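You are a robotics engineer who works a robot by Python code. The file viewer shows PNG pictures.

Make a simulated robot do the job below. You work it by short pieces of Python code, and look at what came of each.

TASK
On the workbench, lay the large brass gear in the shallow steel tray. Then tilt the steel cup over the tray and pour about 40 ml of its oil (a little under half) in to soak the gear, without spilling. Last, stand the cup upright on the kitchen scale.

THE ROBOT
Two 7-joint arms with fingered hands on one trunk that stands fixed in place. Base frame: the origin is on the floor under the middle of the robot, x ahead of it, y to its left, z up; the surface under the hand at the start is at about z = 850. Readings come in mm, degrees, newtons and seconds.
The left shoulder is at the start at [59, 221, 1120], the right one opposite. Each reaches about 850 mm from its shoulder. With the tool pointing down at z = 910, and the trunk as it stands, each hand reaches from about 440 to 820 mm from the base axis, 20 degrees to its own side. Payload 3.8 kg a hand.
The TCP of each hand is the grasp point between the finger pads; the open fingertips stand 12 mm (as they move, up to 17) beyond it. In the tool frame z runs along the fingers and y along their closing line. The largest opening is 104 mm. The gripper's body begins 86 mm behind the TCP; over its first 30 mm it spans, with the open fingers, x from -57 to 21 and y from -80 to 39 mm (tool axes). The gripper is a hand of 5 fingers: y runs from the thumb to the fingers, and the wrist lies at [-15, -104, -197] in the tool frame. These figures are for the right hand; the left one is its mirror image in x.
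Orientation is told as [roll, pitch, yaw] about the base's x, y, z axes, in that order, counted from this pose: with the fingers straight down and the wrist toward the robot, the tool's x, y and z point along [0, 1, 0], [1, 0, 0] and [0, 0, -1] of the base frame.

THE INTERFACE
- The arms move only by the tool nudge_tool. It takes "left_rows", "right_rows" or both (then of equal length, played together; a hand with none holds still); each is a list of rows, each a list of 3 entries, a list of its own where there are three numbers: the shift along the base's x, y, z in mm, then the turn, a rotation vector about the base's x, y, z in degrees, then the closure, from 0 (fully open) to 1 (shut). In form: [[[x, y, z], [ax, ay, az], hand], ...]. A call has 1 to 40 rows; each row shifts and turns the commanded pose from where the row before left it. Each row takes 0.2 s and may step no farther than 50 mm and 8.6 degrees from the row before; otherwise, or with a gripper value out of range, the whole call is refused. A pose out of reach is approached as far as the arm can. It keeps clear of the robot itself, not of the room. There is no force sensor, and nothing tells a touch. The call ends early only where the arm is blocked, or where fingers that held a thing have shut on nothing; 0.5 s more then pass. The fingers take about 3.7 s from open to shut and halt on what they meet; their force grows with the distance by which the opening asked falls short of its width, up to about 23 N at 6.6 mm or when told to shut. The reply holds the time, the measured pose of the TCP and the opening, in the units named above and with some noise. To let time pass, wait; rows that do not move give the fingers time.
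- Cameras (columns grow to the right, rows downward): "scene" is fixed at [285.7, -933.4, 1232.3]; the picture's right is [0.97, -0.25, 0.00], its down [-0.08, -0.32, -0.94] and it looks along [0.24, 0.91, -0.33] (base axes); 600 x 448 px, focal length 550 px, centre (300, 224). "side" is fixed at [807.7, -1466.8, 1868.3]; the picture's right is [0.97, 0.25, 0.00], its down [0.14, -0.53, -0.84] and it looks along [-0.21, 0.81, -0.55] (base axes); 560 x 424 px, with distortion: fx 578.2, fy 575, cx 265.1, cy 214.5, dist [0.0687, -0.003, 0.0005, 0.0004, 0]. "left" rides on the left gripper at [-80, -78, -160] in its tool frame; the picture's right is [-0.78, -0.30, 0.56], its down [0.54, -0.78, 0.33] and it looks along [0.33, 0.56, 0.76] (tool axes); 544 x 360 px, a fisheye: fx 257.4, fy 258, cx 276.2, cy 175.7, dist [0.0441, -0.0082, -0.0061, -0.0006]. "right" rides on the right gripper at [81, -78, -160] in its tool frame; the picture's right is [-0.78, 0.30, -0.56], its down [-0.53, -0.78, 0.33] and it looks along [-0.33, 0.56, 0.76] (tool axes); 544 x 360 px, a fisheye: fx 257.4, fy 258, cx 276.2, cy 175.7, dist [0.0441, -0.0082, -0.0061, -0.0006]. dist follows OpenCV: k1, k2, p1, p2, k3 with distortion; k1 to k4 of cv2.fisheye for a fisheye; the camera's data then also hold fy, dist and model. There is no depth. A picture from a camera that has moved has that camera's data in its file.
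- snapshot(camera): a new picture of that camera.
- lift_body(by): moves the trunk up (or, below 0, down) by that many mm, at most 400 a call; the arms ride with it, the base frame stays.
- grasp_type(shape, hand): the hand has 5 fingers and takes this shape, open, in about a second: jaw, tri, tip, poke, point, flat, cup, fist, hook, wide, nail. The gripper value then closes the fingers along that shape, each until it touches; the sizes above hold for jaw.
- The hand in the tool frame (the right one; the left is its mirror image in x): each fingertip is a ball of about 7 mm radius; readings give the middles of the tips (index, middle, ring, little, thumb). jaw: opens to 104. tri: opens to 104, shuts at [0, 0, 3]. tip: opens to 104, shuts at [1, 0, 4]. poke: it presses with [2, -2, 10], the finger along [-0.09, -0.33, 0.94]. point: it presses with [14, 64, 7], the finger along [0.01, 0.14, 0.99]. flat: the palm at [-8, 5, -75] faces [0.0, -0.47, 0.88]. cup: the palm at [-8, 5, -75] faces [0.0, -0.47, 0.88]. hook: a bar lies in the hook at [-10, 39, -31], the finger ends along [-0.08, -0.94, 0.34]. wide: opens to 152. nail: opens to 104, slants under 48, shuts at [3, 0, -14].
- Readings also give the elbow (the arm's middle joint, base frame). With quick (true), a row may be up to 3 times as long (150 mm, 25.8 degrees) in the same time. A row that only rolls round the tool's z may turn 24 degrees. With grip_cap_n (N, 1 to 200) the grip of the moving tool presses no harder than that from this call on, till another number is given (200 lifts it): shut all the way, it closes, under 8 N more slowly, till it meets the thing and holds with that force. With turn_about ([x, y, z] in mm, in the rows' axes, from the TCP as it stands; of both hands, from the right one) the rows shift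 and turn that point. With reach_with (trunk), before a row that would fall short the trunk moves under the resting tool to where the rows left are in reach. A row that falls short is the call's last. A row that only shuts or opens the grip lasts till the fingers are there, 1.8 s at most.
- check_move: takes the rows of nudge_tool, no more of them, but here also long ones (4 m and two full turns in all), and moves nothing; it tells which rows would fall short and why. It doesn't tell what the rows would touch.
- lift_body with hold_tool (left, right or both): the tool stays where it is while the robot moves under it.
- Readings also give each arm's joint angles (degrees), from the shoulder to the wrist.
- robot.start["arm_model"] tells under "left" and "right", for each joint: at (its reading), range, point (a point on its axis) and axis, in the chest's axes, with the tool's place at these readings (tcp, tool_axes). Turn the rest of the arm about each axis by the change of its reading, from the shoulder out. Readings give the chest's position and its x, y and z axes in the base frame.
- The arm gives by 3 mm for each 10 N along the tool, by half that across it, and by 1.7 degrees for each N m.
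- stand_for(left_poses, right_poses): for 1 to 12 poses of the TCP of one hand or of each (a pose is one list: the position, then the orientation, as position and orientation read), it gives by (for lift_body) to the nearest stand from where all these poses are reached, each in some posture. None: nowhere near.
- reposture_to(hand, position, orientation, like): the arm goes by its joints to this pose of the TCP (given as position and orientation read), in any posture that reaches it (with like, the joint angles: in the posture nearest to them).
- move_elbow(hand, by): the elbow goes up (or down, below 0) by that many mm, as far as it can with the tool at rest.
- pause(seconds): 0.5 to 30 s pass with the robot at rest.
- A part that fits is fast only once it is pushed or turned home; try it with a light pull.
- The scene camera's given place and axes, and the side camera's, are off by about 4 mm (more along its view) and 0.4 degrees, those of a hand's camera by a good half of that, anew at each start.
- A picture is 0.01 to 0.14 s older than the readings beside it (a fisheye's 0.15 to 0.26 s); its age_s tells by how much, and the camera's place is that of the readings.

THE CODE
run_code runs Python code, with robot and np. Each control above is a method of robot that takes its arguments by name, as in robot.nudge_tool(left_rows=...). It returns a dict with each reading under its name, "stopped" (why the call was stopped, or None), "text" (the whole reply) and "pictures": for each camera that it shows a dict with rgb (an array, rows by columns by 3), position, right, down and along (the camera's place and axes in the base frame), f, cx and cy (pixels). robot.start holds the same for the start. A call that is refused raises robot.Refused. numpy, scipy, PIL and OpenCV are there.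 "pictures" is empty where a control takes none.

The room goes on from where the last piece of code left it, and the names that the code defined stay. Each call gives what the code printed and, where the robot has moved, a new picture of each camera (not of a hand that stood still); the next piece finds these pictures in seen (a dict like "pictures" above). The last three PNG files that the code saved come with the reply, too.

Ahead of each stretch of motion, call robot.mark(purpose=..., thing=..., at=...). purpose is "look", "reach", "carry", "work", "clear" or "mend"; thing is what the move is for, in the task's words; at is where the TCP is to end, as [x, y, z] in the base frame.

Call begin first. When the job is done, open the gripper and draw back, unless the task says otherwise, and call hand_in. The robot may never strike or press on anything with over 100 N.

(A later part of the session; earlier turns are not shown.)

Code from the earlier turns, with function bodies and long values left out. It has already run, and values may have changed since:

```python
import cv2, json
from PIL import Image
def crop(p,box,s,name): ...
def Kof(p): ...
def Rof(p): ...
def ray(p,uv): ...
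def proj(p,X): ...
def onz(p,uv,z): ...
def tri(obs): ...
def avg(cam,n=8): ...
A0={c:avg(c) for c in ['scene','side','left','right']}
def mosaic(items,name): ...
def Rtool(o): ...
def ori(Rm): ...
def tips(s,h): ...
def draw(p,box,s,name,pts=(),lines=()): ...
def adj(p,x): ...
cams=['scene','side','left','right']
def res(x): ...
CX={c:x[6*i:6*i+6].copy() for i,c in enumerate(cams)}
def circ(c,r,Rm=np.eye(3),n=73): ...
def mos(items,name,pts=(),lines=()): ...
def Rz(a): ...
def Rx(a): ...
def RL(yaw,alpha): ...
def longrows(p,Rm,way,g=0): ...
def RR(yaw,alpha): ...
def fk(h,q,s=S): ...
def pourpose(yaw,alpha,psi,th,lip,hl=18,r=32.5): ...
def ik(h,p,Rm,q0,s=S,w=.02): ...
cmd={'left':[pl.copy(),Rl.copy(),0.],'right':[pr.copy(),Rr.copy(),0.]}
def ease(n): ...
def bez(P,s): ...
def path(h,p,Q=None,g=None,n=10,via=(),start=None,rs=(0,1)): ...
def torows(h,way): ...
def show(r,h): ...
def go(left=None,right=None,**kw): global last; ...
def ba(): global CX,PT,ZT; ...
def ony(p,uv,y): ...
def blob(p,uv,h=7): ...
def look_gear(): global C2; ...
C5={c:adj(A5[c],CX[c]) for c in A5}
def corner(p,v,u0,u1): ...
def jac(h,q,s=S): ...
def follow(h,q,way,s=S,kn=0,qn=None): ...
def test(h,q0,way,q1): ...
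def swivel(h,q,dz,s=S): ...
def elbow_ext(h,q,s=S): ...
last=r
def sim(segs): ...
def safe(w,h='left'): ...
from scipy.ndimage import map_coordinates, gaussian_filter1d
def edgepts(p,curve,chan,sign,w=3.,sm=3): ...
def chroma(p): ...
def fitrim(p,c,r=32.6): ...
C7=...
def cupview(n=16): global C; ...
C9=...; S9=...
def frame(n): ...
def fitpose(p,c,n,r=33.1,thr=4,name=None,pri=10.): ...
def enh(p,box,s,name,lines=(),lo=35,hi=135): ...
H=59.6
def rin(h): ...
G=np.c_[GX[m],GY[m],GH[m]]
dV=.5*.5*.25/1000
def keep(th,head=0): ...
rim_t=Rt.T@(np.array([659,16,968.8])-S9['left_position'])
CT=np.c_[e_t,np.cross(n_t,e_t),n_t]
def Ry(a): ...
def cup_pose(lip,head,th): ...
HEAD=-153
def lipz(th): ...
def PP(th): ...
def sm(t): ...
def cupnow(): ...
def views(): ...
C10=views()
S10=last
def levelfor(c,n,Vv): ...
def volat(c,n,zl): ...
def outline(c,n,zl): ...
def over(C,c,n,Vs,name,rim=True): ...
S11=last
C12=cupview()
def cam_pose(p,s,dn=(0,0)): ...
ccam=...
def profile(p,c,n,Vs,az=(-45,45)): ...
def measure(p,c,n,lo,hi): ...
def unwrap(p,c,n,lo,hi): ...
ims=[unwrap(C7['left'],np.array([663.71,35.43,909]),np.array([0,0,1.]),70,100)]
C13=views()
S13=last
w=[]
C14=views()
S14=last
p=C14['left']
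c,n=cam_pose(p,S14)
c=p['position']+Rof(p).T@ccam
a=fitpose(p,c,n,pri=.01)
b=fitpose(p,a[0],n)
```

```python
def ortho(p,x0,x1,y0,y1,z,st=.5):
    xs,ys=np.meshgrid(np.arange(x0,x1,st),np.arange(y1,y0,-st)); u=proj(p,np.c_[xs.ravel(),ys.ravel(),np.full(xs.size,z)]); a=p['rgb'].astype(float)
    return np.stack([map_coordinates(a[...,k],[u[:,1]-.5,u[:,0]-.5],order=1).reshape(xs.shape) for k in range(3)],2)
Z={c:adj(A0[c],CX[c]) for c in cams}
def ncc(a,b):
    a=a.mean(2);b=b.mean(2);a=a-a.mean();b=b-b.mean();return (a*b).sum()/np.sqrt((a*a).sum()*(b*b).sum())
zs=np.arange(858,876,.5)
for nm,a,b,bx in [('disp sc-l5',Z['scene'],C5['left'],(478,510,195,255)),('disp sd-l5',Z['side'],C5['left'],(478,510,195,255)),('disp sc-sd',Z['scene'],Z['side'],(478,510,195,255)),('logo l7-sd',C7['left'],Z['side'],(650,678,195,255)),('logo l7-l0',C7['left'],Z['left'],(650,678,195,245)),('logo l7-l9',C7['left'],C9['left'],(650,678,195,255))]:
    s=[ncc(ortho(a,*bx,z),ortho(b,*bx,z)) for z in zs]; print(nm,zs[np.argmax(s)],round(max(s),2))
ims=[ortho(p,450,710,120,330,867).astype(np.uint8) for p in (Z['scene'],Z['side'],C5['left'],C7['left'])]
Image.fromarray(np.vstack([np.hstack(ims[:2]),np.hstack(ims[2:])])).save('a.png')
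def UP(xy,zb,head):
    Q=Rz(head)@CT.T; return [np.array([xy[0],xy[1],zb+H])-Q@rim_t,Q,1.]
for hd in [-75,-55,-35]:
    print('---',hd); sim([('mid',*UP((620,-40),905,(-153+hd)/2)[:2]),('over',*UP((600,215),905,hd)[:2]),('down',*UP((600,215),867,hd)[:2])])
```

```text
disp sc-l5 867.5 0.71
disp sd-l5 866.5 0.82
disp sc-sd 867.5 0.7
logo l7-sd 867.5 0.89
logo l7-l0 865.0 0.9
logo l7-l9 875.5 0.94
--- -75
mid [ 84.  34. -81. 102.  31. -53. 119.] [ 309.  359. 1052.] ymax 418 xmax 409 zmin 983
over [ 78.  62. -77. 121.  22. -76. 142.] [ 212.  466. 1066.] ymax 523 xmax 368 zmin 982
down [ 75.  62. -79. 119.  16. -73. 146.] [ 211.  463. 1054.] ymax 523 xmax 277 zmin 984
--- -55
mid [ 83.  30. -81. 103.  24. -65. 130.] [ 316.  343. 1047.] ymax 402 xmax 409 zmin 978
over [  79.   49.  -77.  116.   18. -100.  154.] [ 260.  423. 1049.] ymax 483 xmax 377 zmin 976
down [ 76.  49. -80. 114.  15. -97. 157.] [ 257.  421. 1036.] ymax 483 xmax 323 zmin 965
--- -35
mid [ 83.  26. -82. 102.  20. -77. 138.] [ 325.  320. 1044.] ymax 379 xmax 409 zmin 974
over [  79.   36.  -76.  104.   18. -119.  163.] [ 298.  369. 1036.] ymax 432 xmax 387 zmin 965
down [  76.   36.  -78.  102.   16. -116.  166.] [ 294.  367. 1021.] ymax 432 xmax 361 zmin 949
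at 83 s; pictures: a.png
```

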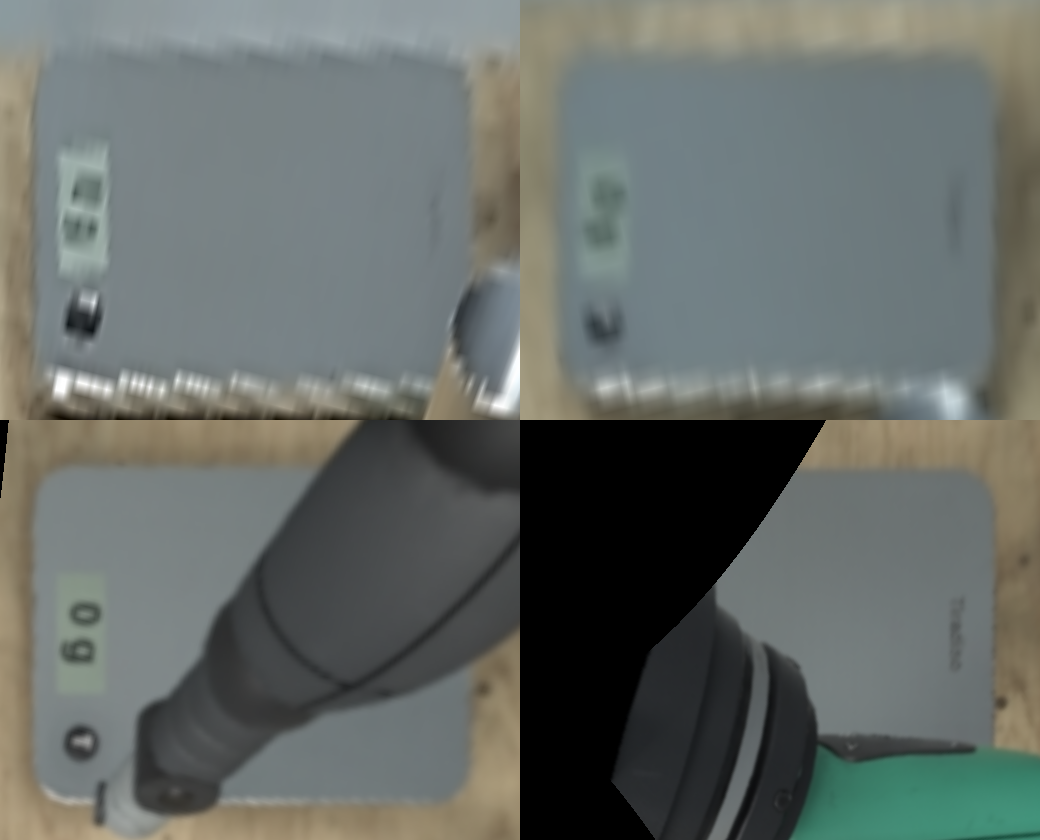

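```python
m=UP((630,-90),915,-115)
w=path('left',m[0],m[1],1.,n=13)
qm=follow('left',last['left_joint angles'],w)[-1]
for dz in [-110,-130,-145]:
    q=swivel('left',qm,dz)[-1]; e=UP((600,218),880,-65)
    qq=follow('left',q,path('left',e[0],e[1],1.,n=10,start=m)); E=[elbow_ext('left',a) for a in qq]
    print(dz,q.round(),elbow_ext('left',q)[0].round(),'end',qq[-1].round(),E[-1][0].round(),'ymax',round(max((a+x)[1] for a,x in E)))
if safe(w):
    robot.mark(purpose='carry',thing='steel cup',at=[float(v) for v in m[0]])
    r=go(left=w)
```

```text
-110 [ 59.  13. -49.  94.  18. -65.  93.] [292. 265. 946.] end [ 38.  38. -34. 118.  -3. -90. 123.] [194. 388. 919.] ymax 465
-130 [ 55.   9. -43.  94.  15. -67.  87.] [280. 244. 927.] end [ 32.  30. -26. 118.  -9. -89. 114.] [182. 354. 888.] ymax 432
-145 [ 51.   4. -37.  94.  11. -68.  81.] [268. 222. 912.] end [ 28.  21. -20. 118. -15. -87. 106.] [172. 318. 866.] ymax 394
elbow ymax 376 end [ 330.  317. 1058.] q [ 86.  25. -82.  94.  32. -54. 119.] qmin [ 86.  -5. -87.  63.  32. -54.  71.] xmax 410
every row is in reach
t 87.7 stopped None
  position [631.3, -89.4, 950.7]
  orientation [-48.3, -0.2, 20.1]
  width 49.6
  fingertips [[-8.7, 32.8, 4.0], [7.6, 31.8, 3.5], [25.1, -3.8, -65.1], [37.1, -6.0, -70.7], [0.2, -35.5, 3.0]]
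  joint angles [86.1, 24.5, -81.9, 94.1, 31.4, -54.4, 119.9]
  elbow [331.7, 314.9, 1060.5]
  cmd [630.26 -88.53 949.63] [-48.04  -0.35  20.01] 1.0
at 88 s; pictures: scene, left, side
```

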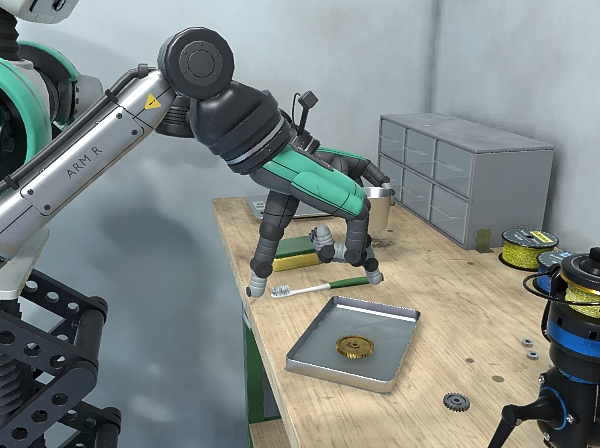

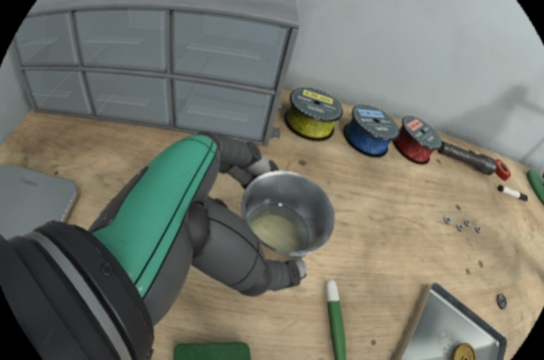

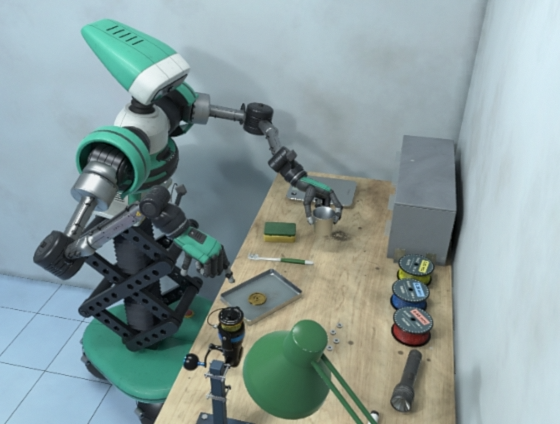

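```python
e=UP((600,218),877,-62)
robot.mark(purpose='carry',thing='steel cup',at=[float(v) for v in e[0]])
r=robot.move_elbow(hand='left',by=-155); last=r; show(r,'left')
w=path('left',e[0],e[1],1.,n=17,via=[(630,120,965),e[0]+[0,0,45]])
if not r['stopped'] and safe(w):
    r=go(left=w)
    C15=cupview(); S15=last
    p=C15['left']; c,n=cam_pose(p,S15); print('model',c,np.degrees(n[:2])); c2=p['position']+Rof(p).T@ccam
    b=fitpose(p,c2,n); print(c2,b[0],np.degrees(b[1][:2]),b[2:])
    draw(C15['side'],(275,135,375,225),10,'a.png',lines=[circ(c,32.5),circ(c-n*H,26.3)])
    crop(p,(150,100,450,360),4,'b.png')
```

```text
t 89.4 stopped None
  position [631.5, -89.2, 950.4]
  orientation [-48.1, -0.3, 19.9]
  width 49.6
  fingertips [[-8.7, 32.8, 4.0], [8.1, 30.5, 3.6], [25.1, -3.8, -65.1], [37.1, -6.0, -70.7], [0.2, -35.5, 3.0]]
  joint angles [49.5, 2.0, -35.8, 94.1, 10.0, -68.3, 79.5]
  elbow [266.5, 213.0, 906.5]
  cmd [630.26 -88.53 949.63] [-48.04  -0.35  20.01] 1.0
elbow ymax 394 end [173. 301. 860.] q [ 28.  18. -20. 117. -19. -88. 106.] qmin [ 28.   3. -35.  95. -19. -88.  79.] xmax 335
every row is in reach
t 93.3 stopped None
  position [599.6, 218.0, 914.1]
  orientation [-48.1, -0.4, 73.2]
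  width 49.7
  fingertips [[-8.7, 32.8, 4.0], [8.4, 31.2, 4.1], [25.1, -3.8, -65.1], [37.1, -6.0, -70.7], [-1.0, -34.4, 3.4]]
  joint angles [30.6, 23.4, -24.0, 117.3, -16.1, -90.3, 111.6]
  elbow [182.8, 325.3, 872.1]
  cmd [598.99 219.09 911.63] [-48.04  -0.35  73.01] 1.0
model [600.58 216.9  939.07] [-0.07 -0.03]
[601.87 218.37 936.58] [ 486.53  179.18 1079.24] [-0.07 -0.03] (1, np.float64(5.815476894803285e-17))
at 96 s; pictures: scene, left, side, a.png, b.png
```

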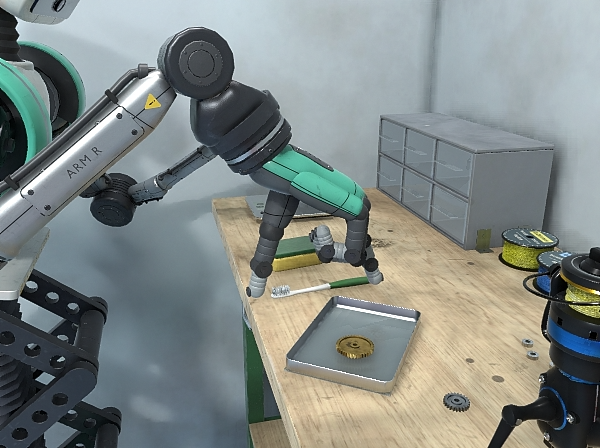

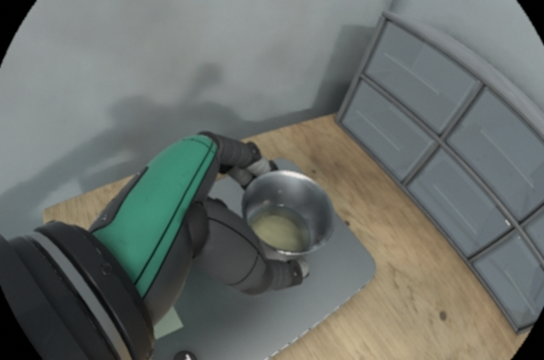

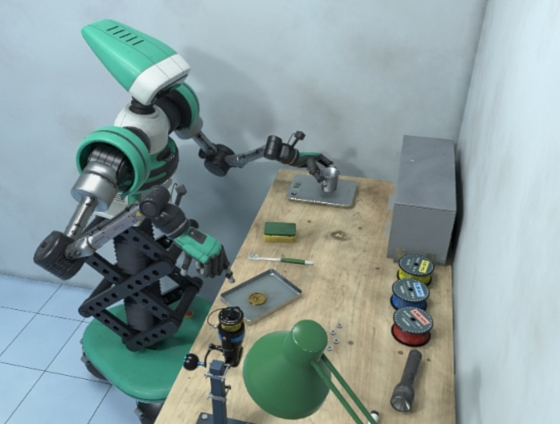

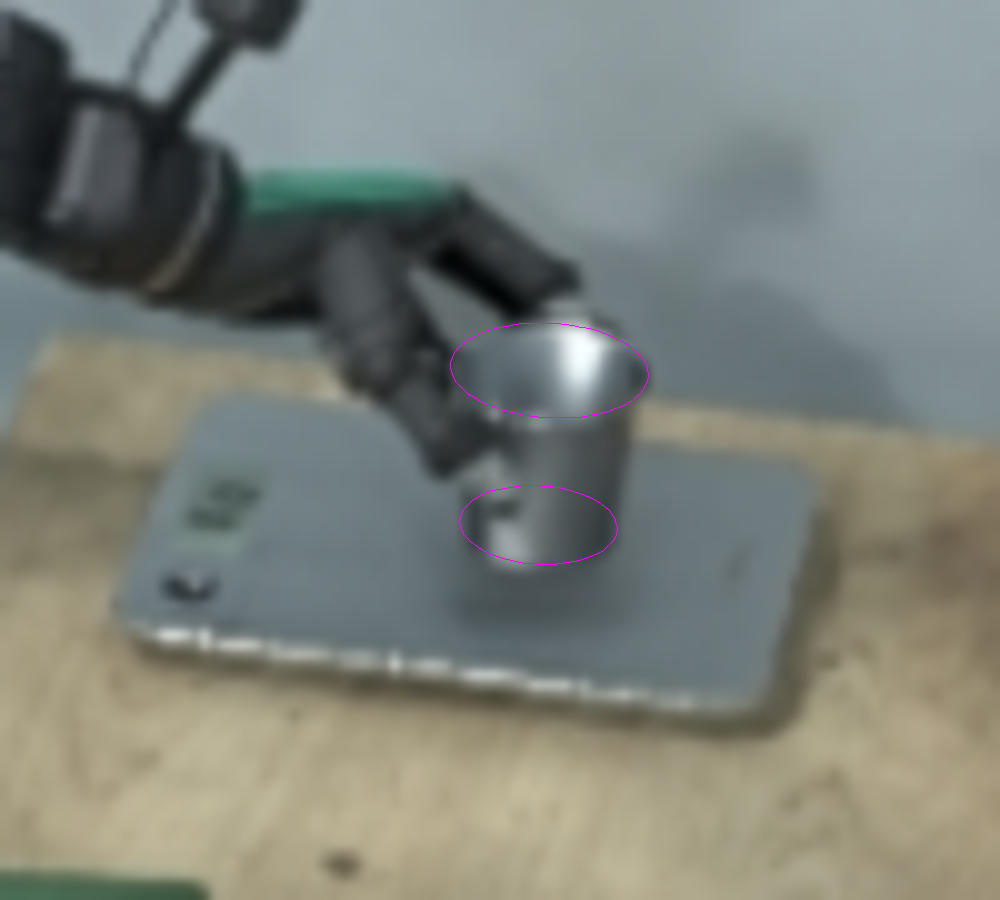

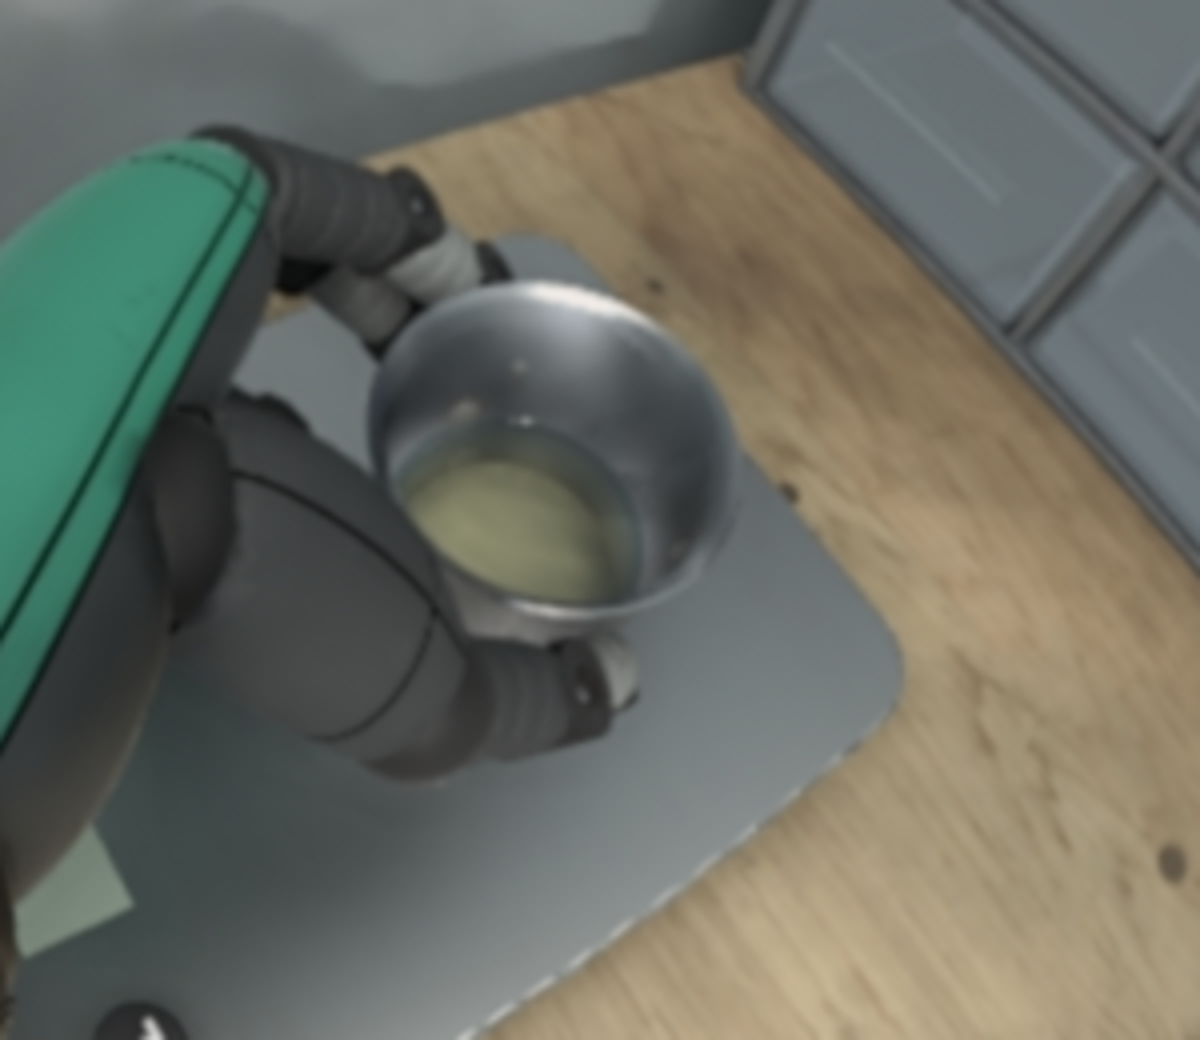

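```python
w=path('left',cmd['left'][0]+[0,0,-12],None,1.,n=6)
robot.mark(purpose='carry',thing='steel cup',at=[600,218,902])
r=go(left=w)
C16=cupview(10)
crop(C16['side'],(275,135,375,225),10,'a.png'); crop(C16['left'],(150,100,450,360),4,'b.png'); crop(C16['scene'],(235,185,305,235),12,'c.png')
```

```text
t 97.1 stopped None
  position [599.8, 218.1, 902.8]
  orientation [-48.1, -0.4, 73.1]
  width 49.7
  fingertips [[-8.7, 32.8, 4.0], [8.4, 31.2, 4.1], [25.1, -3.8, -65.1], [37.1, -6.0, -70.7], [-1.0, -34.4, 3.4]]
  joint angles [29.2, 23.4, -24.2, 116.8, -16.8, -88.9, 112.4]
  elbow [173.2, 325.2, 871.9]
  cmd [598.99 219.09 899.63] [-48.04  -0.35  73.01] 1.0
at 98 s; pictures: scene, left, side, a.png, b.png, c.png
```

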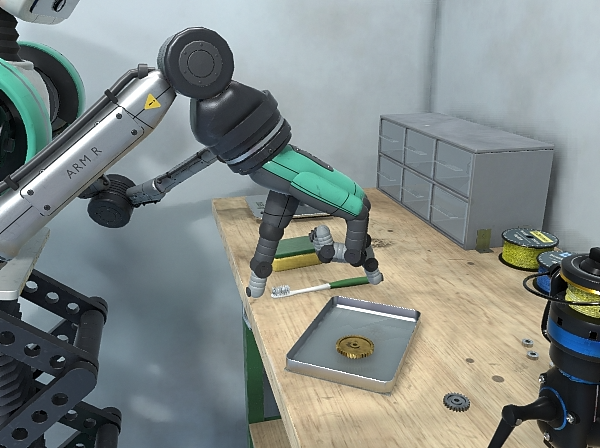

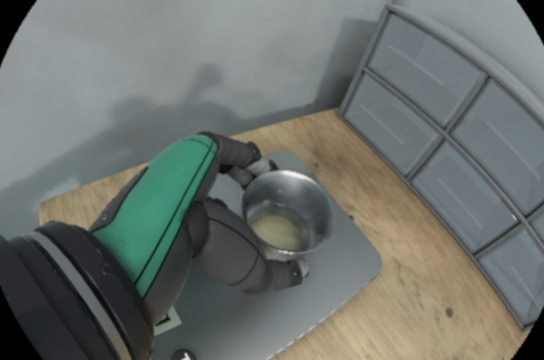

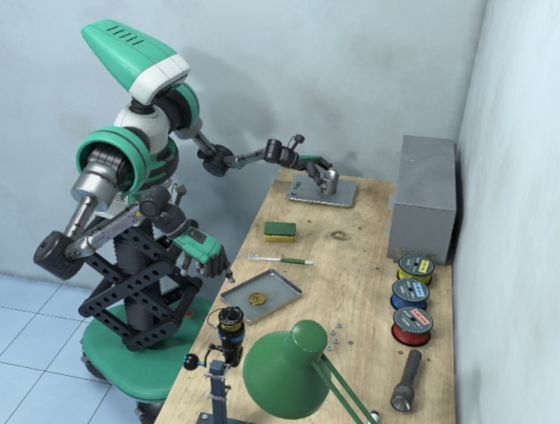

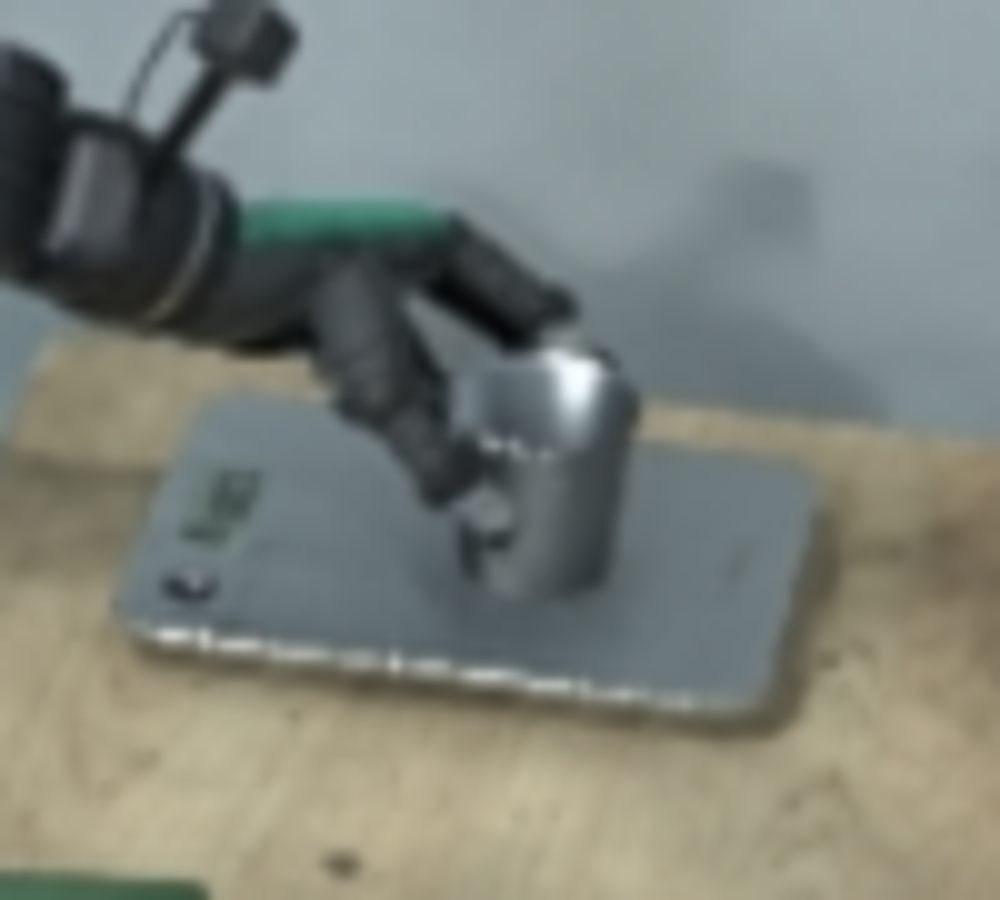

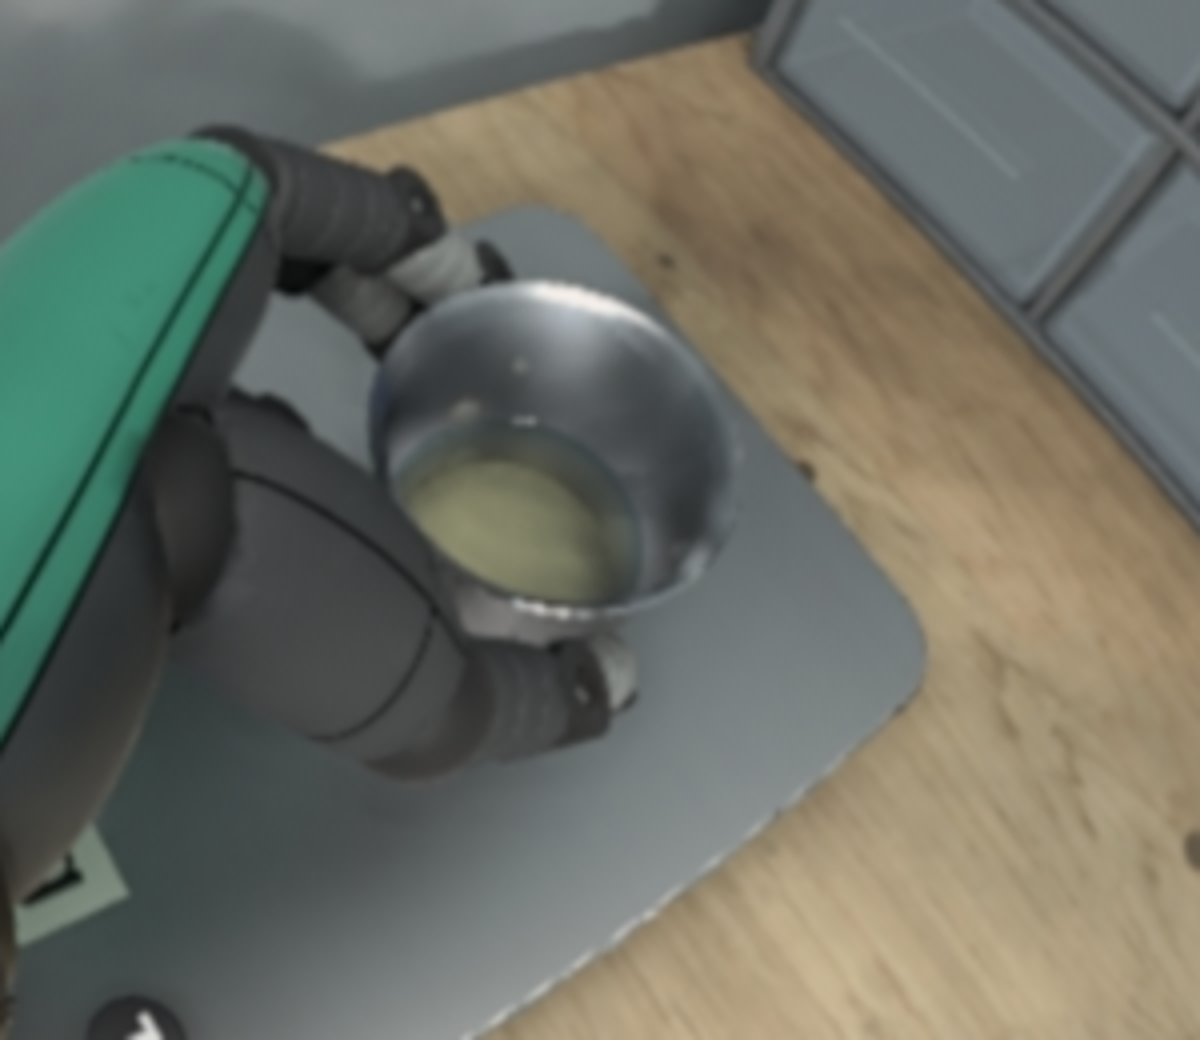

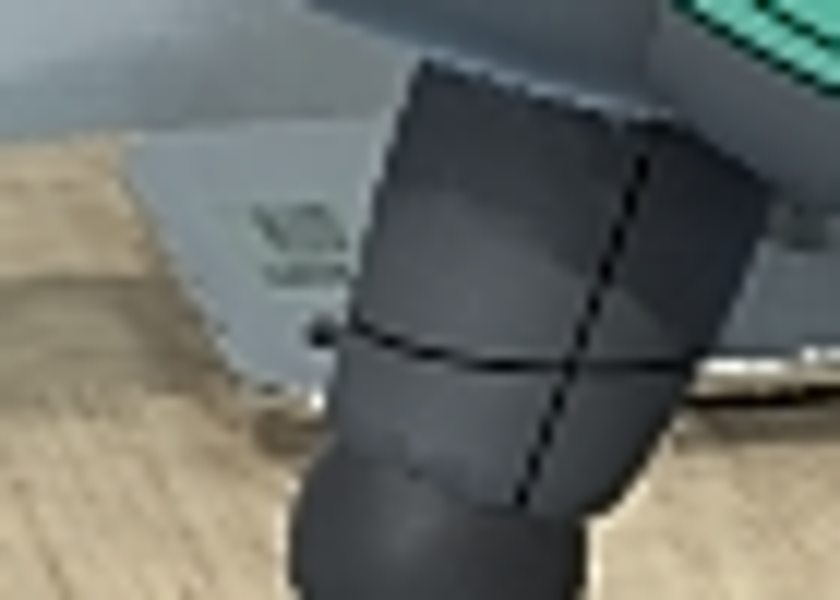

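```python
p,Q,_=cmd['left']
w1=[[p,Q,g] for g in (.5,.42,.32,.18)]
end=np.array([585,120,1030.])
w2=path('left',end,Rz(-20)@Q,0.,n=14,via=[p+[-12,3,70],p+[-12,-15,120]],start=w1[-1],rs=(.3,1))
qq=follow('left',last['left_joint angles'],w2); print([round(sum(elbow_ext('left',a))[1]) for a in qq])
if safe(w1+w2):
    robot.mark(purpose='clear',thing='steel cup',at=[float(v) for v in end])
    r=go(left=w1+w2)
    C17=cupview(12)
    crop(C17['side'],(200,130,400,340),5,'a.png'); crop(C17['left'],(0,0,544,360),2,'b.png'); crop(C17['right'],(60,40,280,240),5,'c.png')
```

```text
[404, 403, 403, 401, 398, 399, 399, 396, 392, 387, 381, 376, 372, 371]
elbow ymax 404 end [248. 295. 907.] q [  46.   17.  -25.  123.   -1. -100.   95.] qmin [  29.   17.  -25.  117.  -16. -100.   95.] xmax 310
every row is in reach
t 105.4 stopped None
  position [584.4, 118.5, 1030.4]
  orientation [-48.0, -0.3, 53.2]
  width 96.6
  fingertips [[-8.8, 57.2, 4.1], [8.4, 58.5, 3.8], [25.1, -7.2, -55.0], [35.9, -8.8, -61.6], [-0.9, -60.0, 0.3]]
  joint angles [46.0, 16.5, -25.4, 122.6, -1.8, -99.8, 95.3]
  elbow [250.7, 291.6, 908.8]
  cmd [ 585.  120. 1030.] [-48.04  -0.35  53.01] 0.0
at 107 s; pictures: scene, left, side, a.png, b.png, c.png
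```

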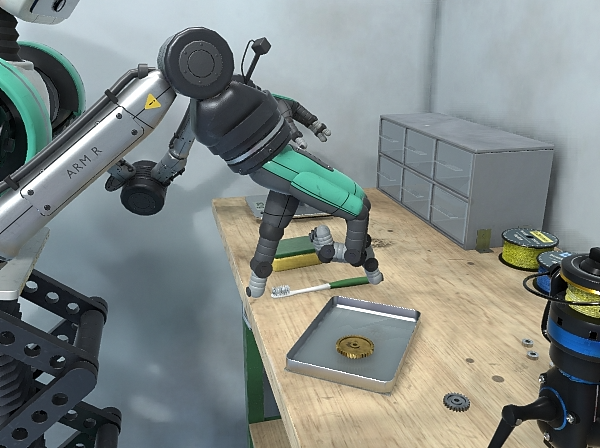

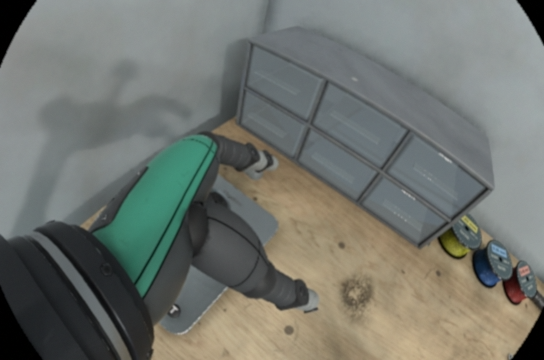

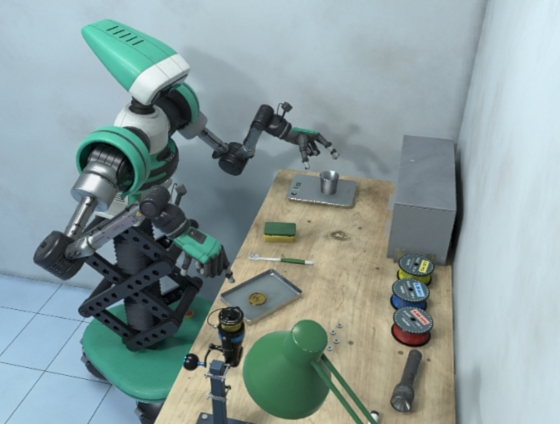

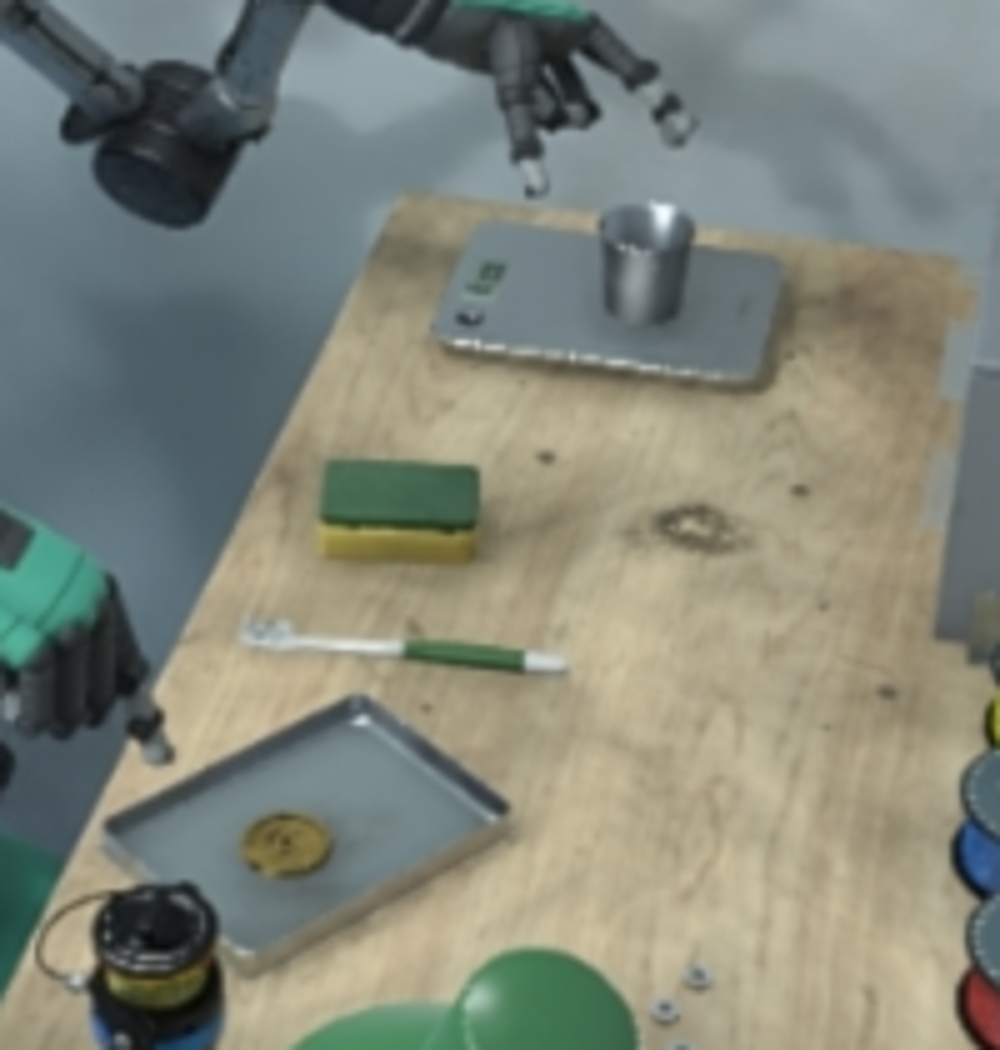

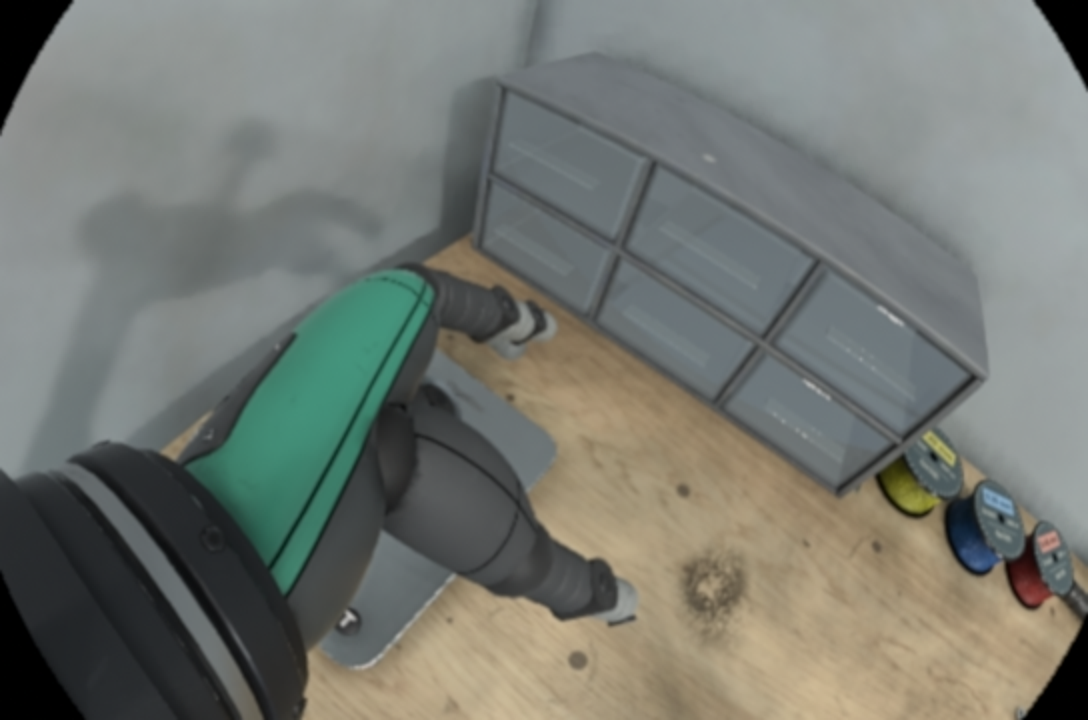

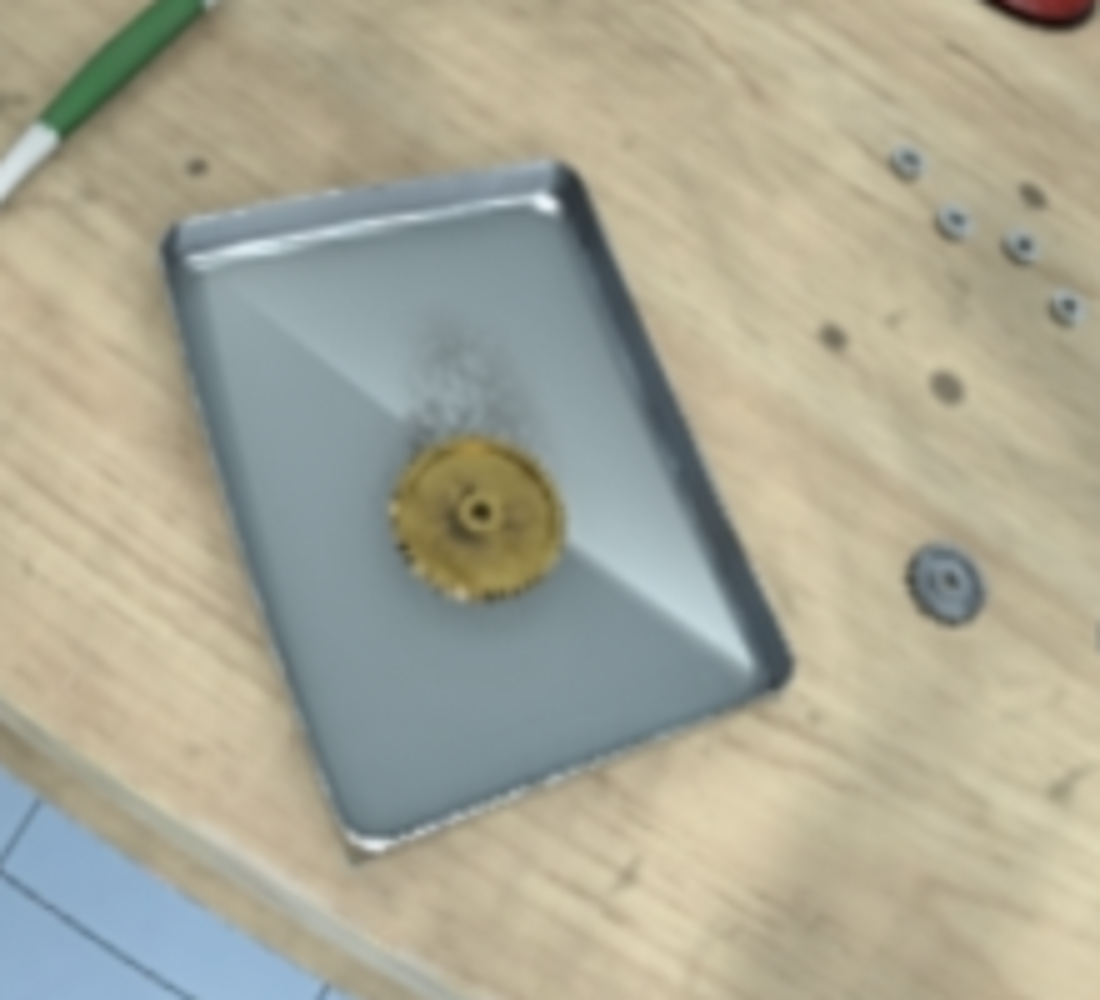

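Request:
hand_in()

```text
Handed in.
```

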